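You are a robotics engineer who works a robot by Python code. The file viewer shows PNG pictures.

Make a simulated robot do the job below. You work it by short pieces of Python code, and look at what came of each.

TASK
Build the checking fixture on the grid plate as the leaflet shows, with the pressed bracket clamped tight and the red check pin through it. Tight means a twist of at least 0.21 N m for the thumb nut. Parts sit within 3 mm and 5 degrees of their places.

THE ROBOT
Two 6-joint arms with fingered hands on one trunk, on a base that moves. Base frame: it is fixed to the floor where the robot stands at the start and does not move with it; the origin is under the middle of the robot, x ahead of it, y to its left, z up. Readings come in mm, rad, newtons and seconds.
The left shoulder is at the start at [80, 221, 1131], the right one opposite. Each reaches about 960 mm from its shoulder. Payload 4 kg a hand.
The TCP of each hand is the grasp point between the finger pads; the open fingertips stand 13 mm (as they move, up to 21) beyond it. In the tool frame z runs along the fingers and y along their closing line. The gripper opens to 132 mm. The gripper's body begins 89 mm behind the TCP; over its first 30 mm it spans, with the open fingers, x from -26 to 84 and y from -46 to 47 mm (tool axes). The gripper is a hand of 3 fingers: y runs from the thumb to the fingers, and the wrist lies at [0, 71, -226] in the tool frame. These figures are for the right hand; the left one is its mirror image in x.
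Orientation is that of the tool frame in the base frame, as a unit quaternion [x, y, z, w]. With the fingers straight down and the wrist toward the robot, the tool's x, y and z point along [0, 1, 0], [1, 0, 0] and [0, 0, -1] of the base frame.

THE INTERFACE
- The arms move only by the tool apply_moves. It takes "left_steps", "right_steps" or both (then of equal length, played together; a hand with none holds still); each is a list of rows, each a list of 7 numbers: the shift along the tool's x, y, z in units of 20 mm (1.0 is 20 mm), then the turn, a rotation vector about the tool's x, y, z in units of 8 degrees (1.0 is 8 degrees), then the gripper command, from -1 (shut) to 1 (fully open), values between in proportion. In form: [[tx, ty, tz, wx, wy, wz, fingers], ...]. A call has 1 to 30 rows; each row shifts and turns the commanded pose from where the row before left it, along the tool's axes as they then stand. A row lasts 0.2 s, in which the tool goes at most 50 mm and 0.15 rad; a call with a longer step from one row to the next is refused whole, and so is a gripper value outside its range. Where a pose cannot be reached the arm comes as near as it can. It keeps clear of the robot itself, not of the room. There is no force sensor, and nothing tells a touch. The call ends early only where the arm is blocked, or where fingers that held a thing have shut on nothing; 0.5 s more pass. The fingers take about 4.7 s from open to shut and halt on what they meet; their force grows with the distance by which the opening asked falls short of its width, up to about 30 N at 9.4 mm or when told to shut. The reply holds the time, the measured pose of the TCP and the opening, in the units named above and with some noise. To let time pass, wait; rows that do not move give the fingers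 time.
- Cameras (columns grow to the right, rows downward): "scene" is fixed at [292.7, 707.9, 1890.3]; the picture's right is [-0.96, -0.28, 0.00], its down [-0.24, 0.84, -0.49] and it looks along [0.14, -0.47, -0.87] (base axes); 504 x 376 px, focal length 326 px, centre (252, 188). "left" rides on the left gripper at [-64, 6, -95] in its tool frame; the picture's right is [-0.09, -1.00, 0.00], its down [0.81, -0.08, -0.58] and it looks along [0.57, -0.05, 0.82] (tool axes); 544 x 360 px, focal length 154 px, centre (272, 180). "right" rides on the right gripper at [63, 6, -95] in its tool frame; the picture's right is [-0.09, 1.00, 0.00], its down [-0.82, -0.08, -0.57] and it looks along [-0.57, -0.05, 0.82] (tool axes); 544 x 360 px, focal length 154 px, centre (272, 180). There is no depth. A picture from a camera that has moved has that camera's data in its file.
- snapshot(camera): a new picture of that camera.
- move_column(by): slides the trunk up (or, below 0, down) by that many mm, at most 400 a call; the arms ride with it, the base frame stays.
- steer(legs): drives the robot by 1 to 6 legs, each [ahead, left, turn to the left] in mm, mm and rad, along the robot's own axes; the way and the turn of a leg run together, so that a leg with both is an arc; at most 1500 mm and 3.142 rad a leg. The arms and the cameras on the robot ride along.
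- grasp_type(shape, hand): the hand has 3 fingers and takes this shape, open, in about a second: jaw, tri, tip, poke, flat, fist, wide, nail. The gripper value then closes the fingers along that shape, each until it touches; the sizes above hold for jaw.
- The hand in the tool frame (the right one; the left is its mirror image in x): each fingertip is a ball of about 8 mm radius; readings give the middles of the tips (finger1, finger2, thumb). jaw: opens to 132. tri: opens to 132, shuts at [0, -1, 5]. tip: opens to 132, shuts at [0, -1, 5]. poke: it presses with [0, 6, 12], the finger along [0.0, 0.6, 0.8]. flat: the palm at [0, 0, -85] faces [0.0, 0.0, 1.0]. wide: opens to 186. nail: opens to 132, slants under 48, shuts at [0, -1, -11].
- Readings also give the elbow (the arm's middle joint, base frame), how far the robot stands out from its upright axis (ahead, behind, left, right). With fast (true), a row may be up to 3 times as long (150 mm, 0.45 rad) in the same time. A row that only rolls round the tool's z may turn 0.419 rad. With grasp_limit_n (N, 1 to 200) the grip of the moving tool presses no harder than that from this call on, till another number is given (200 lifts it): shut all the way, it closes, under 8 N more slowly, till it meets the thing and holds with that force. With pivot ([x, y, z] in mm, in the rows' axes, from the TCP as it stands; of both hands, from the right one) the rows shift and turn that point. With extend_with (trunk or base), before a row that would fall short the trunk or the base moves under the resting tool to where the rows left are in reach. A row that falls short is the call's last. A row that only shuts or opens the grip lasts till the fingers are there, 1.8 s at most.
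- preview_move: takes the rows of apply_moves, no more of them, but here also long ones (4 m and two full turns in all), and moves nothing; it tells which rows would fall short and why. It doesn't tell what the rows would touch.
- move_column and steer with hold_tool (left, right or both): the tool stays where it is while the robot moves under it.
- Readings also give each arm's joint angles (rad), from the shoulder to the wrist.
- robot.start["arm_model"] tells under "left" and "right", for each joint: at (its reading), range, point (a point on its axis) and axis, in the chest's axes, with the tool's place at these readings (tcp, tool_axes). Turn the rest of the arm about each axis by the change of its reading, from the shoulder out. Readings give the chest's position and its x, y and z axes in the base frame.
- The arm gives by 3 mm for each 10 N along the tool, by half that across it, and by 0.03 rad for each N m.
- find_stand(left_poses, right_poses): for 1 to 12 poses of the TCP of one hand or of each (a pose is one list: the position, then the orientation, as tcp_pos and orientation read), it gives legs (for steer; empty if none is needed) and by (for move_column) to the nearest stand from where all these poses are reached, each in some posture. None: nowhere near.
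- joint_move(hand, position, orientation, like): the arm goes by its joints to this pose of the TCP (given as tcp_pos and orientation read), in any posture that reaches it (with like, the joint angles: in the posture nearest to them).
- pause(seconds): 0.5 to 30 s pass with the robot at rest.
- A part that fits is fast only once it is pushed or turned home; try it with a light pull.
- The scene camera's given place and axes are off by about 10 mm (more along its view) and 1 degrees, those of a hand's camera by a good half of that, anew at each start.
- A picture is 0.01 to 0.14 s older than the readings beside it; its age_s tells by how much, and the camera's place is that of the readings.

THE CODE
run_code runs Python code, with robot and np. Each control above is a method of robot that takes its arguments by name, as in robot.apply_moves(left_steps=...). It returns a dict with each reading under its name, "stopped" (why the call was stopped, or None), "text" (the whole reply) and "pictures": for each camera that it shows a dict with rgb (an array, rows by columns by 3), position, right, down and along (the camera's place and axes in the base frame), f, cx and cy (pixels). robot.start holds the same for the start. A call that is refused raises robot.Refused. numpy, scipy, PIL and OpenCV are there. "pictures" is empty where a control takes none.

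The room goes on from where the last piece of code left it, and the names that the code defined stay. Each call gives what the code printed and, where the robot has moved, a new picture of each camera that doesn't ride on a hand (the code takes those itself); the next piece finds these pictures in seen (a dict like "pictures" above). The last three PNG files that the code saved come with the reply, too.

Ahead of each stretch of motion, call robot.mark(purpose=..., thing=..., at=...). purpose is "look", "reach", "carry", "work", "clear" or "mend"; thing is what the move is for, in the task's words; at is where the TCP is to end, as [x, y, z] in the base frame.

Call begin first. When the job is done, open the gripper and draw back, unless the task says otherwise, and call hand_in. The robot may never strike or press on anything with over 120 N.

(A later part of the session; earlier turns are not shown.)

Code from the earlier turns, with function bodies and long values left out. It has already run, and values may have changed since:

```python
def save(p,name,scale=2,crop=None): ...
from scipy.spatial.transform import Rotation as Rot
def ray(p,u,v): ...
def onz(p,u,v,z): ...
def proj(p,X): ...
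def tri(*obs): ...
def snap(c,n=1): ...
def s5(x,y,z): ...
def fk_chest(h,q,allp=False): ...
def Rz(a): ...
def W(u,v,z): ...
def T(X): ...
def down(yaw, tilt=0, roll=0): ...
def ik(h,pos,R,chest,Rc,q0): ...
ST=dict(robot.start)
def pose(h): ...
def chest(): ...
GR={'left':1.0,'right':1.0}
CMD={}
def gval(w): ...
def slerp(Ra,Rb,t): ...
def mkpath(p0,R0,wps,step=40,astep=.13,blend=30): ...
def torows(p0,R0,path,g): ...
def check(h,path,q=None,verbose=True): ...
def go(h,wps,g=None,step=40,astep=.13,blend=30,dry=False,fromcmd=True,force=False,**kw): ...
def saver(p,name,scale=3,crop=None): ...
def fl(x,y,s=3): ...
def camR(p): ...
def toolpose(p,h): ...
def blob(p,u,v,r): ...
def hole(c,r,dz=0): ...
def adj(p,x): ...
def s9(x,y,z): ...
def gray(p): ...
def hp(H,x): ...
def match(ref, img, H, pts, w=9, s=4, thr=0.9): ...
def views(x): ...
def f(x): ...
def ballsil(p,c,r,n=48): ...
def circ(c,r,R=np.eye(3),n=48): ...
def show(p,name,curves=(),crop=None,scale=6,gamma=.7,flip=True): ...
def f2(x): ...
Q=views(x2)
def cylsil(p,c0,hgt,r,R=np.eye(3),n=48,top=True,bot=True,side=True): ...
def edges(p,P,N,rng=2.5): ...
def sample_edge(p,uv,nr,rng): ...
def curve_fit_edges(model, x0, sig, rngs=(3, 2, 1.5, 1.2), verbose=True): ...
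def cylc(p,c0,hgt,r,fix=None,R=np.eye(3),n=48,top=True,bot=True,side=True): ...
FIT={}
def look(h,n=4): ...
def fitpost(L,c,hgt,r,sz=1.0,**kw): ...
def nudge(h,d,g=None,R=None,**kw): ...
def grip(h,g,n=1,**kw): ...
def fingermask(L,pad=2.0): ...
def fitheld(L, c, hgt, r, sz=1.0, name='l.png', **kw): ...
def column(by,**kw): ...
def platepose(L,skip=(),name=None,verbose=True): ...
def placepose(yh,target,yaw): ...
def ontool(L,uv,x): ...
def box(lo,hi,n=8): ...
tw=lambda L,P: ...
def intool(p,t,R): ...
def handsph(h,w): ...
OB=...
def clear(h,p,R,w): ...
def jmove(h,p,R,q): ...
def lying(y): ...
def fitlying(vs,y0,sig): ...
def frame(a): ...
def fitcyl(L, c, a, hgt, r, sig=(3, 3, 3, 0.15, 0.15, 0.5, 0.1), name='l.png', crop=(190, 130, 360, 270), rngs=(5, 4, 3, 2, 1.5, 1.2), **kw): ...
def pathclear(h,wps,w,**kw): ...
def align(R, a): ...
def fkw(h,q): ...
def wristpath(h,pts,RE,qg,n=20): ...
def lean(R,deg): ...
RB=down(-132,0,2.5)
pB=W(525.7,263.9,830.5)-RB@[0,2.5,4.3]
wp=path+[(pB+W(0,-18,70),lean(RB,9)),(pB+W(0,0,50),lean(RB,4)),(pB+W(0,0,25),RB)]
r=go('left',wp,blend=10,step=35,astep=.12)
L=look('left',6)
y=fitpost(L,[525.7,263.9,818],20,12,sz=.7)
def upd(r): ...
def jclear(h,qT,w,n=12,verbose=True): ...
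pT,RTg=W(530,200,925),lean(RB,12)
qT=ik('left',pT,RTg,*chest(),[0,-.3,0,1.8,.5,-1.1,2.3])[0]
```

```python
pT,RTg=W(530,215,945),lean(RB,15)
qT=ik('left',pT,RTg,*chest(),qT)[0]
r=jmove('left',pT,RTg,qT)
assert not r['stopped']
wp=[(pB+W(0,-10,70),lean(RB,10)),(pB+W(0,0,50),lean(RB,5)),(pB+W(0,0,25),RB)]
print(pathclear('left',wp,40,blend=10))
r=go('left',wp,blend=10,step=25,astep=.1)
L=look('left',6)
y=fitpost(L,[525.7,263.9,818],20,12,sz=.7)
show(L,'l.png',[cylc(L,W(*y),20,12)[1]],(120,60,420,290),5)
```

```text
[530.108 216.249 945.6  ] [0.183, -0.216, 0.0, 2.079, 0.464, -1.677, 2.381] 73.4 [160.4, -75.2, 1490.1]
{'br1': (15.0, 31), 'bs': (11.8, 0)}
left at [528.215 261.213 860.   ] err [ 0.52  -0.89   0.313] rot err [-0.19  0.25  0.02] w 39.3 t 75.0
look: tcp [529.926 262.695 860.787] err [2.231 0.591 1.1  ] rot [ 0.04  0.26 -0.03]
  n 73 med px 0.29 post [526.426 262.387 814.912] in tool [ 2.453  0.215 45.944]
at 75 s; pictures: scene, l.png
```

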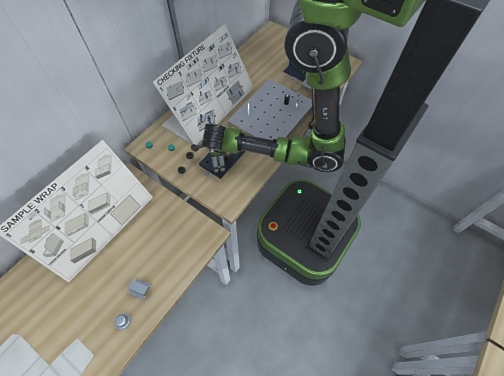

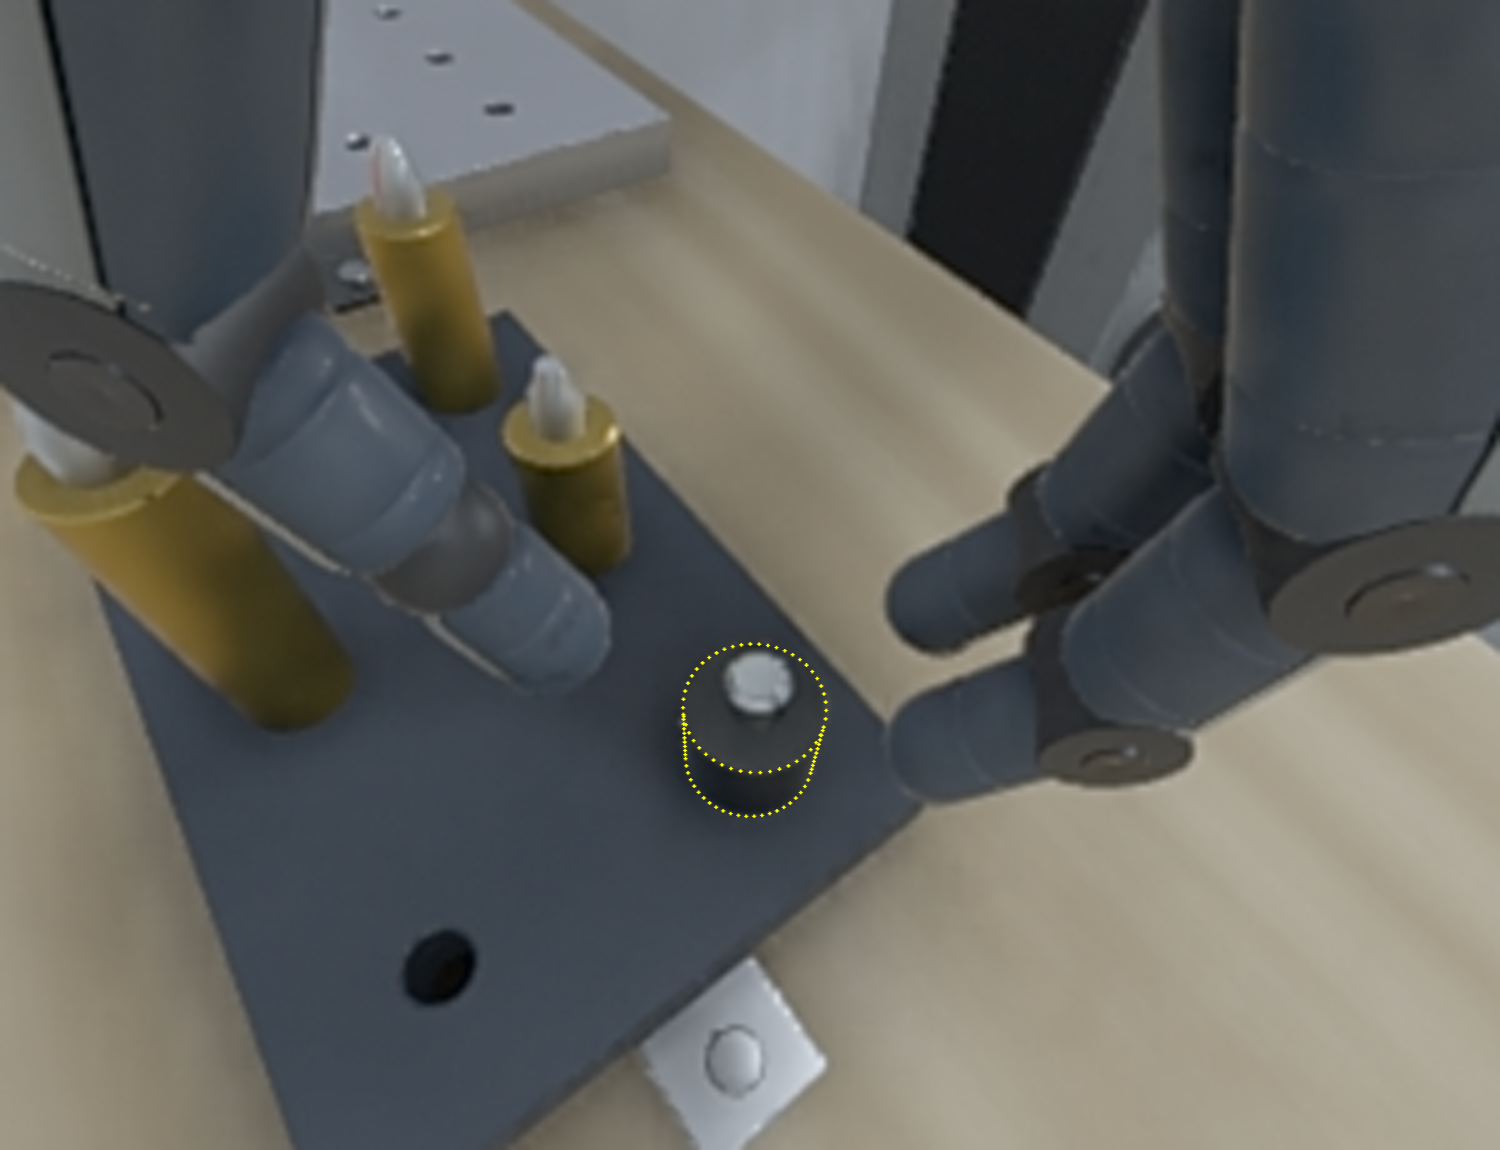

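```python
OB['br1']=(586.3,204,893,10);OB['br2']=(526,203.5,868,10);OB['br3']=(526.6,143.5,880,10);OB.pop('bs')
nudge('left',W(-.7,-1.2,-26),step=10,g=gval(34))
L=look('left',4);y=fitpost(L,[526.5,263.5,817],20,12,sz=.7)
show(L,'l0.png',[cylc(L,W(*y),20,12)[1]],(190,130,360,270),6)
d=L['R'].T@(W(*y)+[0,0,12]-L['tcp']);print(d)
assert abs(d[0])<2.5 and abs(d[1]-2.5)<2
grip('left',-1,grasp_limit_n=10)
robot.mark(purpose='carry',thing='short black post',at=hole(1,2,17).tolist())
nudge('left',[0,0,25],step=7)
L=look('left',6);fingermask(L);print(L['tips'])
hc,ha=fitcyl(L,[0,2.5,7],[0,.04,-1],20,12)
```

```text
left at [526.831 259.752 834.5  ] err [-0.164 -1.151  0.813] rot err [-0.19  0.25  0.02] w 34.4 t 76.1
look: tcp [527.577 262.329 834.594] err [0.581 1.426 0.907] rot [-0.06  0.15 -0.11]
  n 82 med px 0.31 post [525.166 262.991 815.403] in tool [ 1.075  1.368 19.275]
[1.106 1.907 7.287]
w 15.4 [[-11.6, 16.1, 4.9], [12.3, 16.8, 6.0], [-1.1, -15.4, 4.5]] t 77.5
left at [527.198 261.375 858.9  ] err [0.203 0.472 0.213] rot err [0.   0.38 0.02] w 15.3 t 79.0
look: tcp [527.794 260.405 858.061] err [ 0.799 -0.499 -0.626] rot [-0.01  0.17 -0.04]
[[-11.6  16.1   4.9]
 [ 12.3  16.8   6. ]
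 [ -1.1 -15.4   4.5]]
Traceback (most recent call last):
  File "code55", line 12, in <module>
    hc,ha=fitcyl(L,[0,2.5,7],[0,.04,-1],20,12)
          ~~~~~~^^^^^^^^^^^^^^^^^^^^^^^^^^^^^^
  File "code36", line 11, in fitcyl
    y=curve_fit_edges(m,np.r_[c,0,0,hgt,r],sig,rngs=rngs)
  File "code22", line 43, in curve_fit_edges
    s=least_squares(ff,x,loss='cauchy',x_scale=np.minimum(sig,1));x=s.x
  File "code22", line 42, in ff
    def ff(y): return np.concatenate([((proj(p,P)-e)*nr).sum(1)[ok]/.3 for (p,P,Tg),(e,nr,ok) in zip(model(y,xf),E)]+[np.repeat((y-x0)/sig/4,16)])
                                        ~~~~~~~~~^~
ValueError: operands could not be broadcast together with shapes (48,2) (92,2)
at 79 s; pictures: scene, l0.png
```

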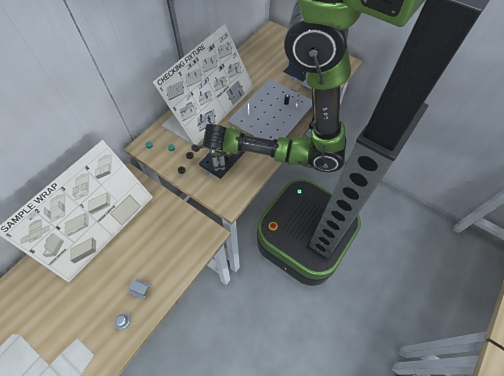

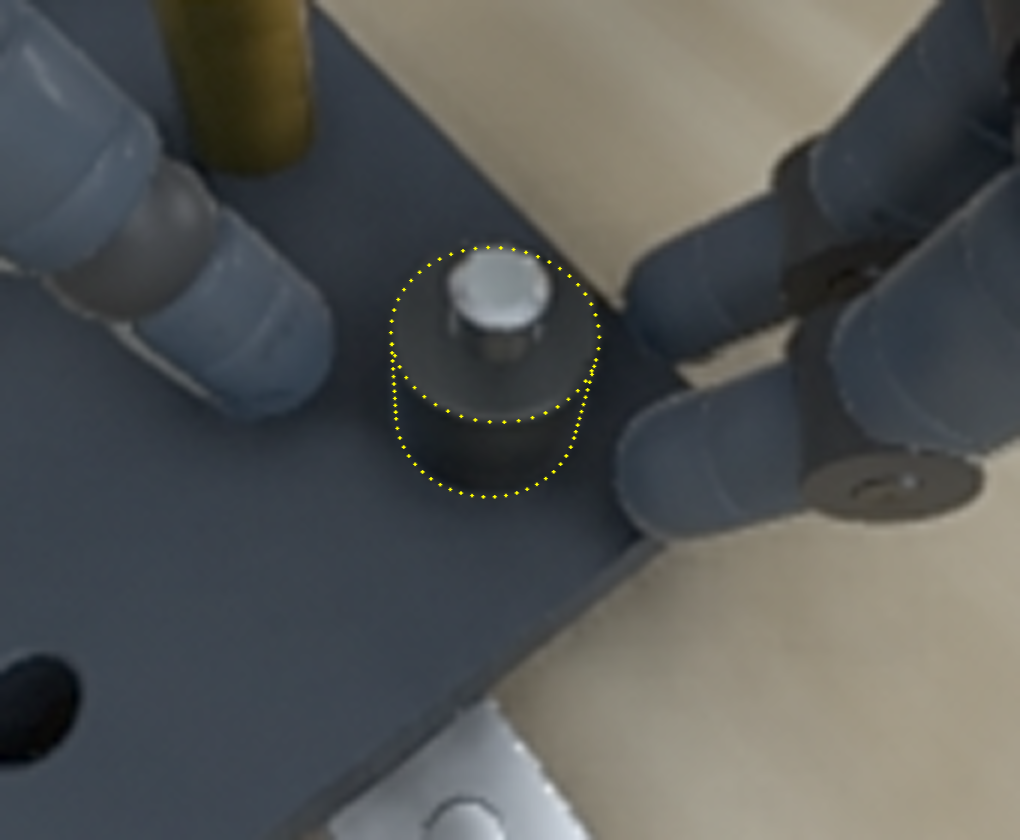

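```python
def fitcyl(L,c,a,hgt,r,sig=(3,3,3,.15,.15,.5,.1),name='l.png',crop=(190,130,360,270),rngs=(5,4,3,2,1.5,1.2),knob=None,**kw):
    F=frame(a)
    def pr(y):
        Rm=L['R']@F@Rot.from_rotvec([y[3],y[4],0]).as_matrix();return L['tcp']+L['R']@y[:3]-Rm[:,2]*y[5]/2,Rm
    def m(y,yf):
        c0,Rm=pr(y); out=[cylc(L,c0,y[5],y[6],L['position']+Rm[:,0]*100,Rm,**kw)]
        if knob:
            P,N=circ(c0+Rm[:,2]*(y[5]+knob[0]),knob[1],Rm,24);out.append((L,P,np.cross(Rm[:,2],N)))
        return out
    y=curve_fit_edges(m,np.r_[c,0,0,hgt,r],sig,rngs=rngs)
    c0,Rm=pr(y);a=L['R'].T@Rm[:,2]
    print('mid',y[:3],'axis',a,'h,r',y[5:],'| base',T(c0),'axis',T(Rm[:,2]))
    if name: show(L,name,[q[1] for q in m(y,y)],crop,8)
    return y[:3],a
hc,ha=fitcyl(L,[0,2.5,8],[0,.04,-1],20,12,sig=(2,2,2,.05,.05,.3,.1),knob=(7,4.9))
```

```text
n 88 med px 0.19 mid [-0.333  2.718  5.619] axis [-0.03   0.058 -0.998] h,r [19.839 11.873] | base [525.678 262.319 842.658] axis [0.013 0.032 0.999]
at 79 s; pictures: l.png
```

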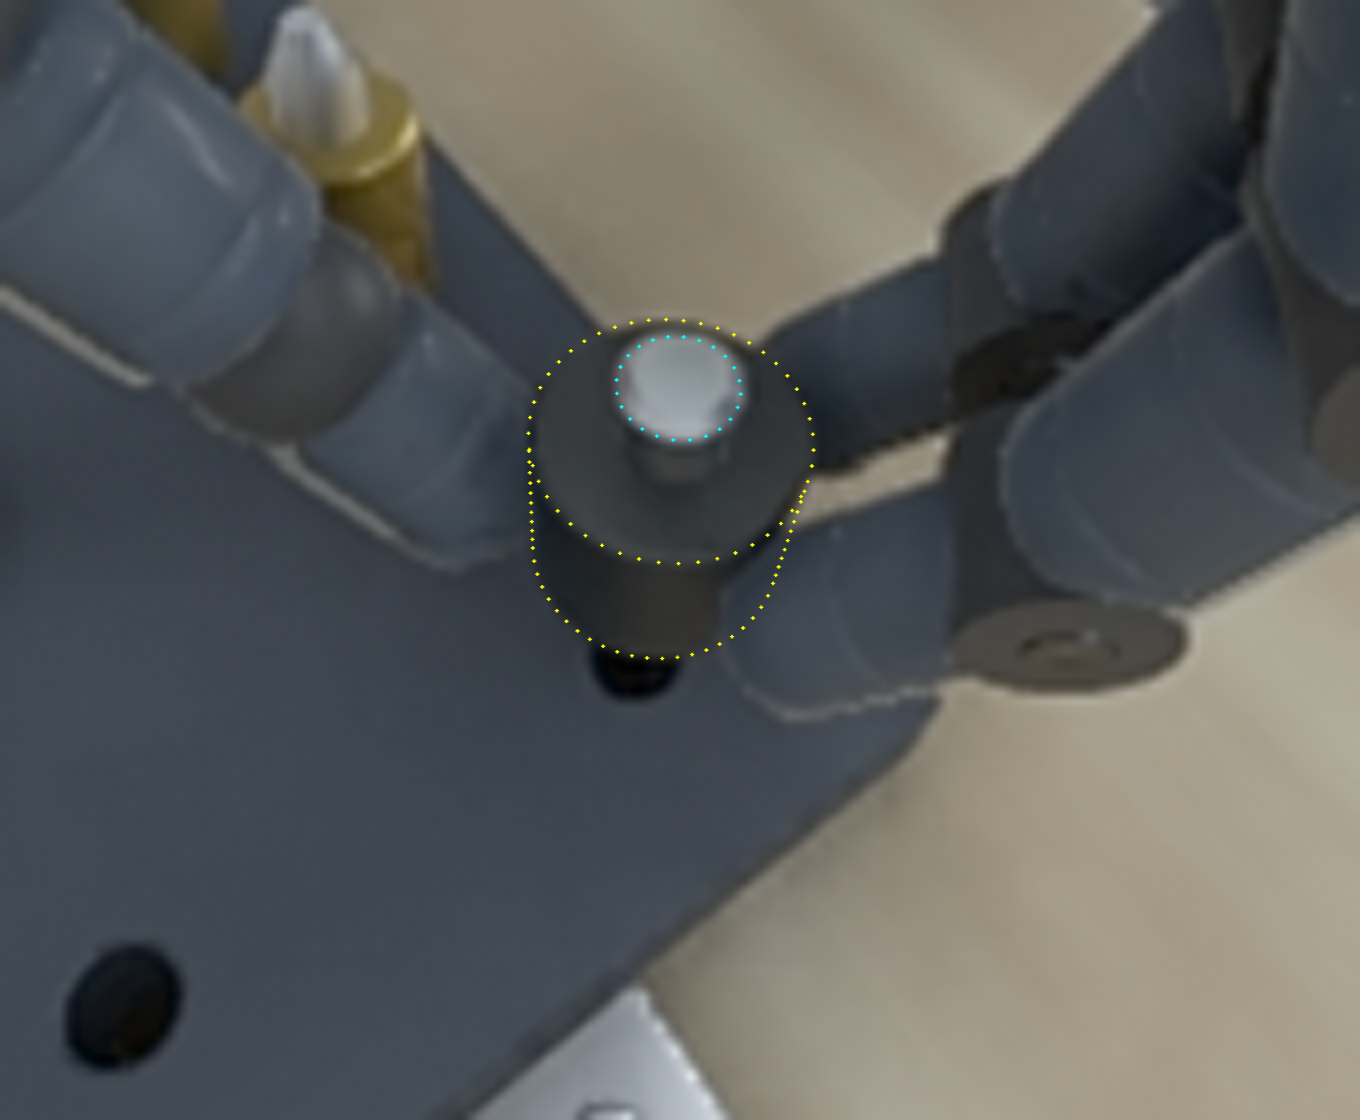

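```python
Lk=L
ha=np.array([-.01,.055,-1]);ha/=np.linalg.norm(ha)
R3=align(down(-160),ha);p3=hole(1,2,10)-R3@hc
p0_=CMD['left'][0]
wp=[(p0_+W(0,0,25),lean(RB,5)),(p0_+W(0,-8,62),lean(RB,12)),(W(528,150,928),lean(down(-140),10)),(W(535,70,920),lean(down(-150),5)),(p3+W(0,5,50),R3),(p3+W(0,0,23),R3)]
print(pathclear('left',wp,16,blend=15),clear('left',p3,R3,36));go('left',wp,blend=15,dry=True)
r=go('left',wp,blend=15,step=20)
L=platepose(look('left',6),skip=[(4,1)]);fingermask(L);print(L['tips'])
h2,a2=fitcyl(L,hc,ha,20,12,sig=(2,2,2,.05,.05,.3,.1));print(T(hole(1,2)))
```

```text
{'br1': (21.9, 32), 'plate': (23.3, 24)} {'table': (19.3, 24), 'plate': (-0.2, 24)}
plan 10 rows; margin 0.4 err 0 q [-0.595 -0.12   0.     1.724  0.399 -1.087  2.423]
every row is in reach
left fingertips at the last pose, as now bent (base frame): [[518.0, -210.0, 854.0], [494.0, -209.0, 854.0], [506.0, -241.0, 853.0]]
left at [555.865 -38.718 859.1  ] err [2.178 0.784 1.06 ] rot err [-0.09  0.09  0.12] w 14.4 t 83.3
look: tcp [555.544 -38.618 858.866] err [1.857 0.883 0.826] rot [-0.16  0.02  0.01]
holes [(0, 2), (0, 3), (1, 0), (2, 0), (2, 1), (2, 3), (3, 0), (3, 3), (4, 3), (5, 2), (5, 3)] res 0.11 vis-read [-0.548  0.641 -1.136] [ 0.097  0.059 -0.159] tcp [554.996 -37.977 857.729]
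[[-11.6  16.1   4.9]
 [ 12.2  16.    5.1]
 [  0.2 -16.1   3.2]]
  n 65 med px 0.19 mid [0.773 2.337 7.578] axis [-0.015  0.074 -0.997] h,r [20.081 11.932] | base [553.435 -35.858 840.241] axis [-0.003  0.021  1.   ]
[553.018 -36.528 819.582]
at 83 s; pictures: scene, l.png
```

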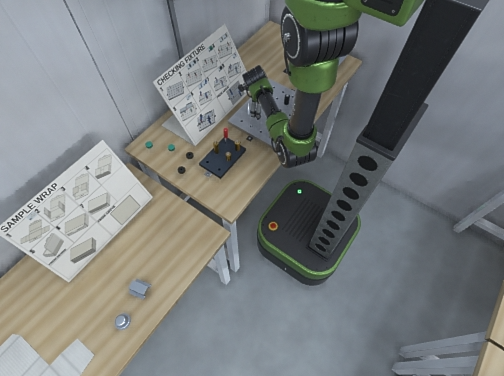

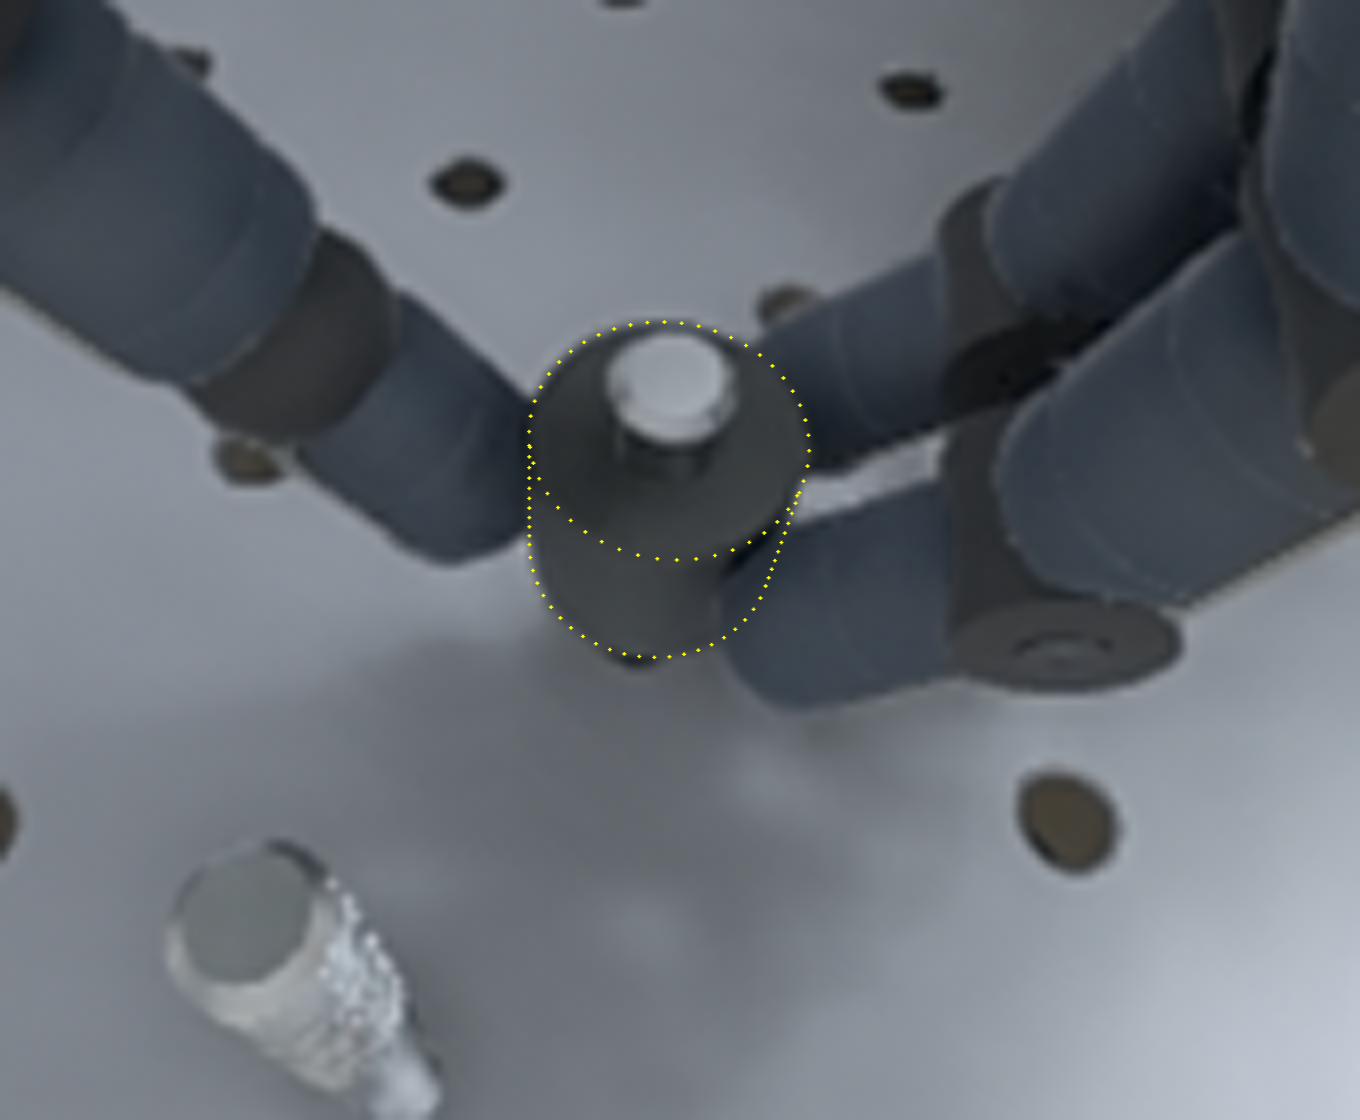

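```python
go('left',[(CMD['left'][0]+W(-1,-.7,-2),R3),(CMD['left'][0]+W(-1,-.7,-12),R3)],step=4,blend=0)
L=platepose(look('left',4),skip=[(4,1),(1,2)]);fingermask(L)
h3,a3=fitcyl(L,h2,a2,20,12,sig=(2,2,2,.05,.05,.3,.1),name='l0.png')
if np.linalg.norm((h3-h2)[:2])<1.5 and np.linalg.norm(a3-a2)<.06 and L['tcp'][2]<847.5:
    nudge('left',W(0,0,-11.5),step=4)
    L=platepose(look('left',4),skip=[(4,1),(1,2)]);fingermask(L)
    h3,a3=fitcyl(L,h2,a2,20,12,sig=(2,2,2,.05,.05,.3,.1))
```

```text
left at [553.806 -39.786 845.4  ] err [ 1.12   0.415 -0.64 ] rot err [-0.09  0.09  0.12] w 14.4 t 84.4
look: tcp [554.687 -39.574 846.558] err [2.    0.628 0.519] rot [-0.21 -0.1   0.07]
holes [(0, 2), (0, 3), (1, 0), (2, 0), (2, 1), (2, 3), (3, 0), (3, 3), (4, 3), (5, 2), (5, 3)] res 0.13 vis-read [-1.037  0.14  -1.114] [-0.063  0.014 -0.084] tcp [553.65  -39.434 845.444]
  n 62 med px 0.15 mid [1.185 2.263 8.121] axis [ 0.     0.077 -0.997] h,r [20.035 11.977] | base [551.864 -37.512 827.426] axis [-0.018  0.021  1.   ]
left at [552.593 -40.547 835.   ] err [-0.093 -0.346  0.46 ] rot err [-0.31  0.01  0.12] w 14.3 t 85.2
look: tcp [555.277 -38.464 835.667] err [2.59  1.737 1.127] rot [-0.25 -0.01  0.01]
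holes [(0, 3), (1, 0), (1, 1), (2, 0), (2, 1), (2, 3), (3, 0), (3, 3), (4, 3), (5, 2), (5, 3)] res 0.1 vis-read [-2.429 -0.838 -0.507] [ 0.107  0.092 -0.185] tcp [552.848 -39.302 835.159]
  n 65 med px 0.19 mid [0.954 2.138 8.039] axis [ 0.022  0.081 -0.997] h,r [20.152 11.96 ] | base [551.563 -37.375 817.165] axis [-0.041  0.016  0.999]
at 85 s; pictures: scene, l0.png, l.png
```

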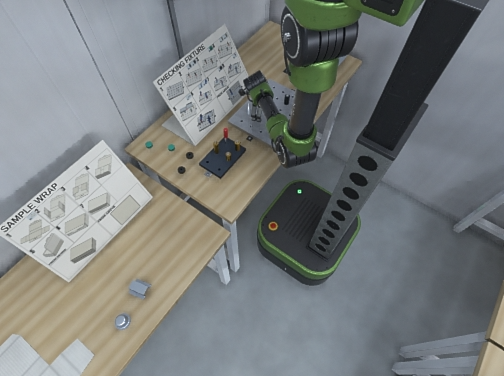

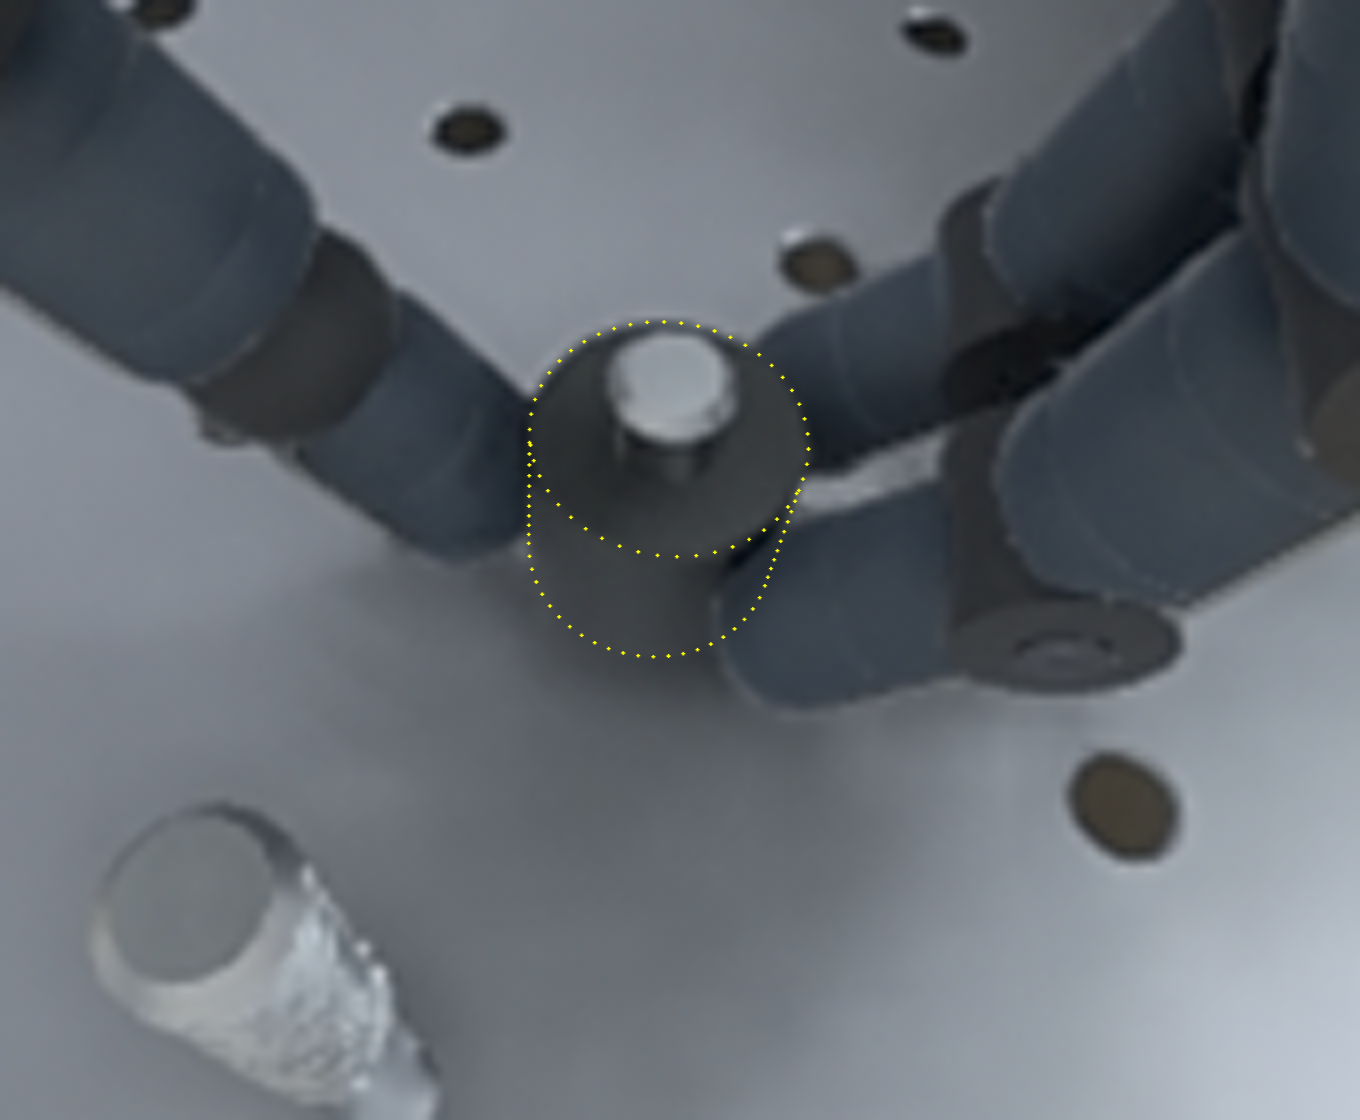

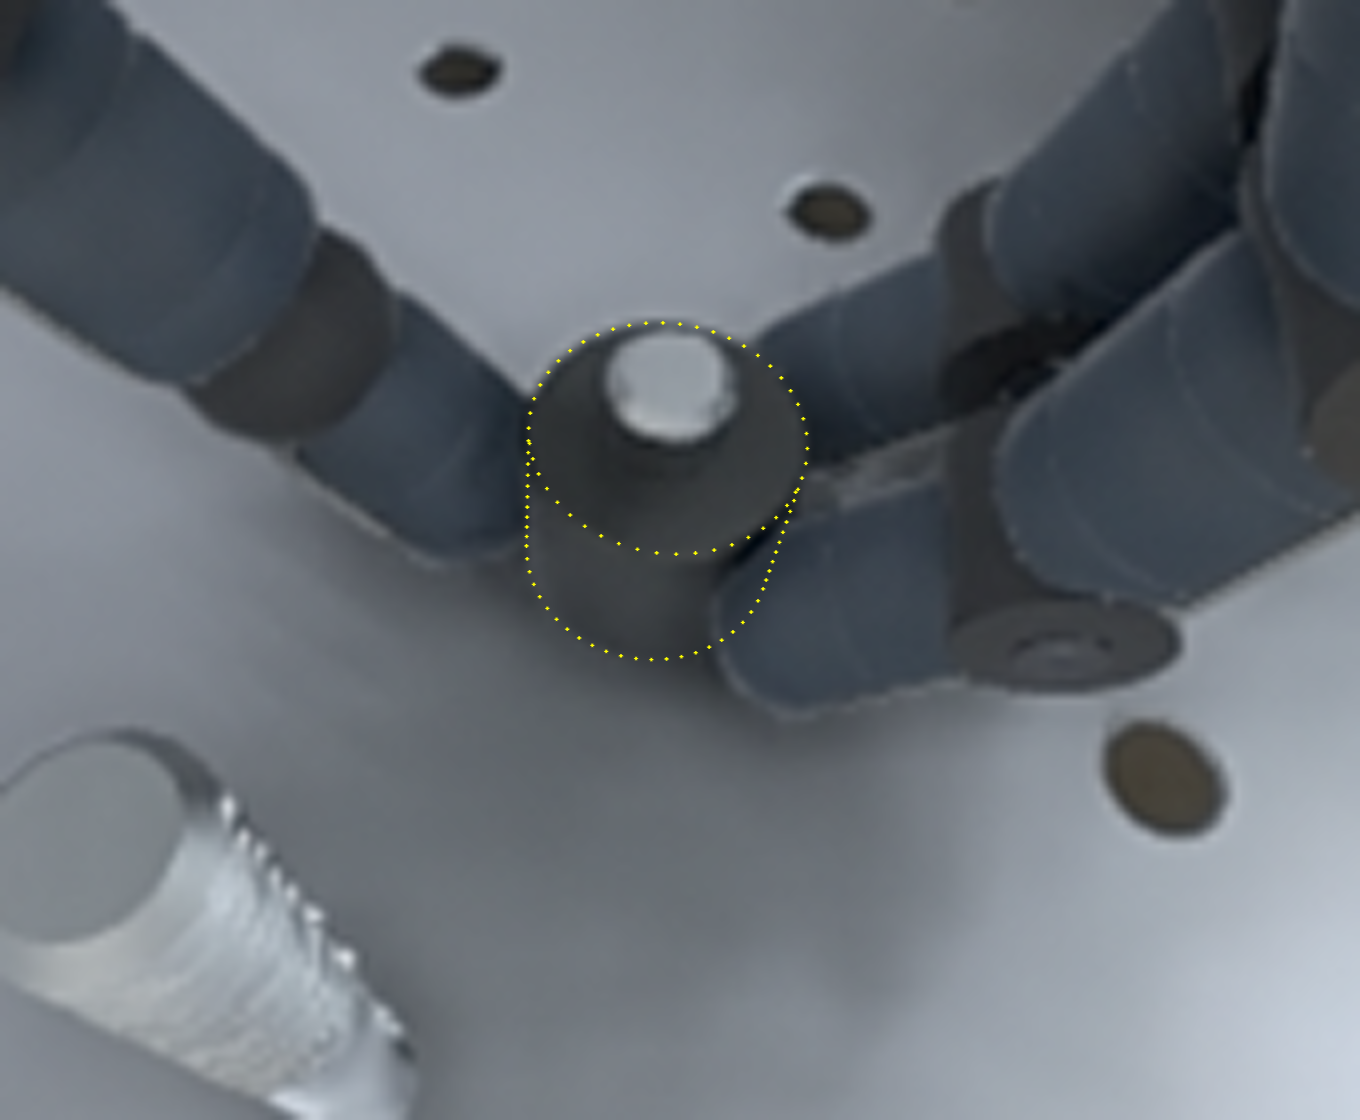

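```python
robot.mark(purpose='clear',thing='short black post',at=(p3+W(0,0,70)).tolist())
grip('left',gval(36))
OB['bs']=(*T(hole(1,2))[:2],848,12)
for n,pts in [('g1',dict(L5=(190,611),L6=(421,464))),('g2',dict(L5=(350,649),L1=(448,817)))]:
    X,e=tri(*[(Q[k_],*fl(*v)) for k_,v in pts.items()]);X=T(X);print(X,e)
    vs=[Q[k_] for k_ in pts]+([Q['L1']] if n=='g1' else [])
    FIT[n]=curve_fit_edges(lambda y,yf:[cylc(p,W(*y[:3]),y[3]-y[2],y[4],W(*yf[:3])) for p in vs],[X[0],X[1],802,X[2],14],[3,3,5,5,1]);print(n,FIT[n])
show(Q['L5'],'l.png',[cylc(Q['L5'],W(*y[:3]),y[3]-y[2],y[4])[1] for y in [FIT['g1'],FIT['g2']]],(40,185,180,275),10)
c,Rc=chest()
for n in['g1','g2']:
    for yaw in[-100,-110,-125]:
        R=down(yaw);p=W(*FIT[n][:2],815);print(n,yaw,ik('left',p,R,c,Rc,[0,.4,0,1.,.5,-.7,2.3]),clear('left',p,R,40))
```

```text
w 39.2 [[-12.4, 25.5, 5.9], [11.8, 26.1, 5.6], [-0.6, -30.1, 4.3]] t 86.5
[843.465 337.196 809.459] [0.23786779976728048, 0.23786779976735736]
  n 226 med px 0.19 g1 [840.973 336.838 800.643 813.148  13.701]
[756.468 291.551 813.997] [0.36057062608395424, 0.3605706260839967]
  n 177 med px 0.11 g2 [757.077 292.976 800.321 812.795  13.818]
g1 -100 (array([ 0.278,  0.551,  0.   ,  0.675,  0.488, -0.638,  2.386]), 0.0, 0.62) {'table': (0.7, 24)}
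g1 -110 (array([ 0.298,  0.588,  0.   ,  0.611,  0.632, -0.711,  2.115]), 0.0, 0.58) {'table': (0.7, 24)}
g1 -125 (array([ 0.321,  0.687,  0.   ,  0.427,  0.783, -0.819,  1.749]), 0.0, 0.39) {'table': (0.7, 24)}
g2 -100 (array([ 0.234,  0.206,  0.   ,  1.206,  0.365, -0.79 ,  2.563]), 0.0, 0.44) {'leaf': (13.3, 41), 'table': (0.7, 24)}
g2 -110 (array([ 0.258,  0.224,  0.   ,  1.182,  0.5  , -0.867,  2.317]), 0.0, 0.68) {'leaf': (18.9, 41), 'table': (0.7, 24)}
g2 -125 (array([ 0.288,  0.264,  0.   ,  1.127,  0.635, -1.009,  2.006]), 0.0, 1.0) {'leaf': (22.8, 38), 'table': (0.7, 24)}
at 86 s; pictures: scene, l.png
```

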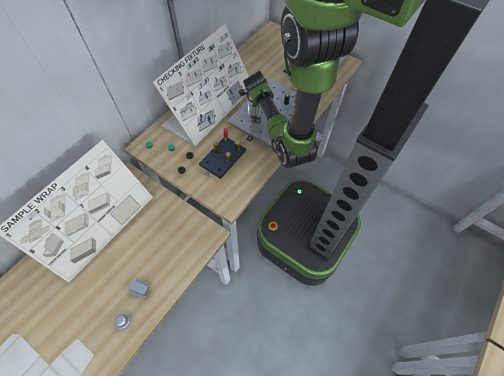

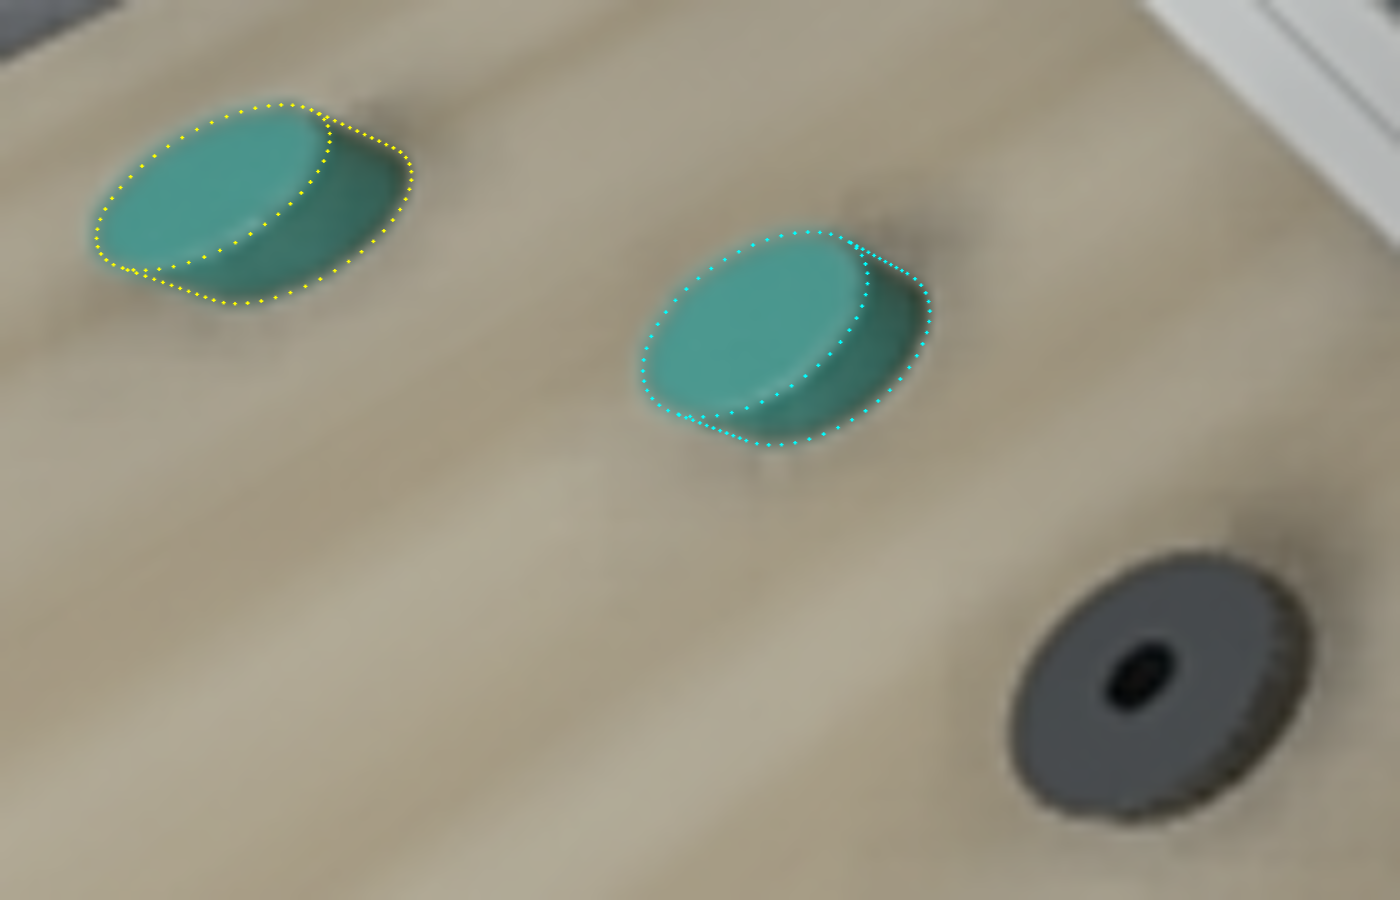

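```python
RG=down(-122,0,1);pG=W(757,293,809.5)-RG@[0,2,4.8]
p0_=CMD['left'][0]
wp=[(p0_+W(0,0,45),R3),(W(570,70,930),down(-148)),(W(615,215,930),down(-132)),(W(700,300,890),down(-124)),(pG+W(0,0,30),RG)]
print(pathclear('left',wp,42,blend=25));go('left',wp,blend=25,dry=True)
robot.mark(purpose='reach',thing='green pad',at=pG.tolist())
r=go('left',wp,blend=25,g=gval(42))
L=look('left',6)
y=fitpost(L,[757,293,800.5],12,14,sz=.7)
show(L,'l.png',[cylc(L,W(*y),12,14)[1]],(120,60,420,290),5)
```

```text
{'plate': (7.1, 24), 'bs': (8.4, 0), 's1': (18.9, 25), 'red': (24.1, 0), 'br1': (23.3, 12), 'leaf': (21.7, 36)}
plan 13 rows; margin 0.53 err 0 q [ 0.273  0.244  0.     1.245  0.56  -1.062  2.144]
every row is in reach
left fingertips at the last pose, as now bent (base frame): [[806.0, 43.0, 838.0], [787.0, 28.0, 839.0], [831.0, -9.0, 839.0]]
left at [761.275 292.193 841.8  ] err [ 2.508  0.297 -2.464] rot err [-0.27  0.1  -0.08] w 42.0 t 90.2
look: tcp [762.633 293.416 842.49 ] err [ 3.866  1.52  -1.774] rot [-0.05  0.07 -0.07]
  n 89 med px 0.21 post [757.522 292.728 800.276] in tool [ 3.242  3.206 42.283]
at 90 s; pictures: scene, l.png
```

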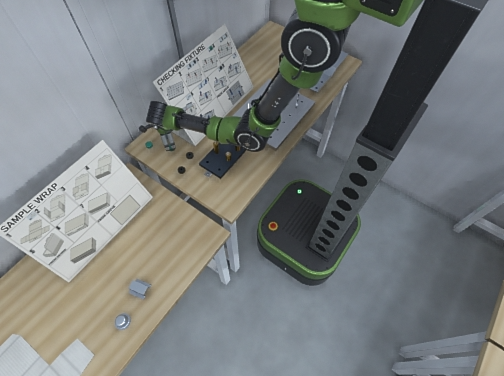

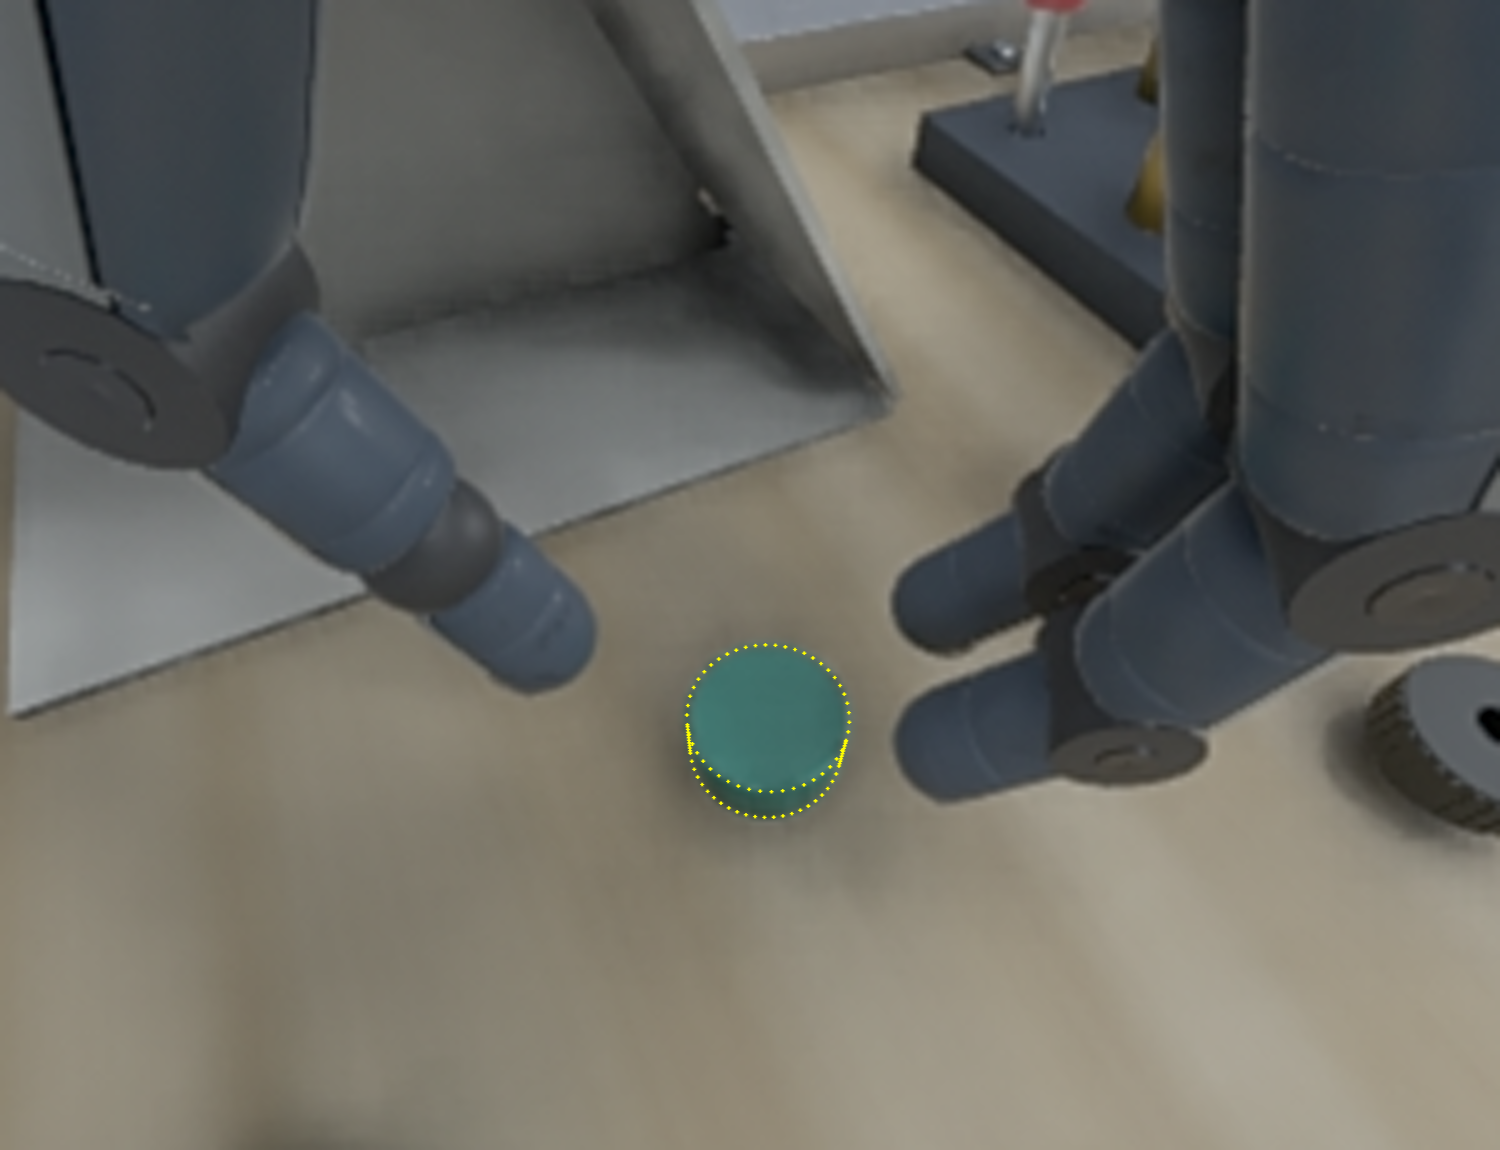

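```python
nudge('left',L['R']@[2.6,1.2,28.8],step=10,g=gval(38))
L=look('left',4);y=fitpost(L,y,12,14,sz=1.5)
show(L,'l0.png',[cylc(L,W(*y),12,14)[1]],(190,130,360,270),6)
d=L['R'].T@(W(*y)-L['tcp'])
assert abs(d[0])<2.5 and abs(d[1]-2)<2.5 and d[2]<15
grip('left',-1,grasp_limit_n=8)
robot.mark(purpose='carry',thing='green pad',at=hole(1,2,34).tolist())
nudge('left',[0,0,24],step=8)
L=look('left',6);fingermask(L,1);print(L['tips'])
hc,ha=fitcyl(L,[0,2.5,8],[0,.02,-1],12,14,sig=(2,2,2,.08,.08,.3,.1))
```

```text
left at [757.908 292.67  815.3  ] err [ 1.997  2.097 -0.194] rot err [-0.11  0.09 -0.08] w 39.0 t 91.4
look: tcp [759.412 292.914 815.171] err [ 3.5    2.341 -0.323] rot [-0.1  -0.07 -0.17]
  n 89 med px 0.29 post [758.679 292.459 801.477] in tool [ 0.764  0.165 13.699]
w 21.1 [[-12.1, 15.6, 4.9], [11.6, 17.8, 4.7], [0.4, -20.1, 4.0]] t 93.2
left at [755.961 291.004 839.5  ] err [0.05  0.431 0.006] rot err [-0.11  0.09  0.07] w 21.2 t 94.2
look: tcp [756.987 290.661 840.101] err [1.076 0.088 0.607] rot [-0.02  0.13 -0.15]
[[-12.1  15.6   4.9]
 [ 11.6  17.8   4.7]
 [  0.4 -20.1   4. ]]
  n 61 med px 0.11 mid [0.899 0.471 7.557] axis [-0.001  0.052 -0.999] h,r [12.423 13.959] | base [756.148 290.098 826.348] axis [-0.027  0.019  0.999]
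at 94 s; pictures: scene, l0.png, l.png
```

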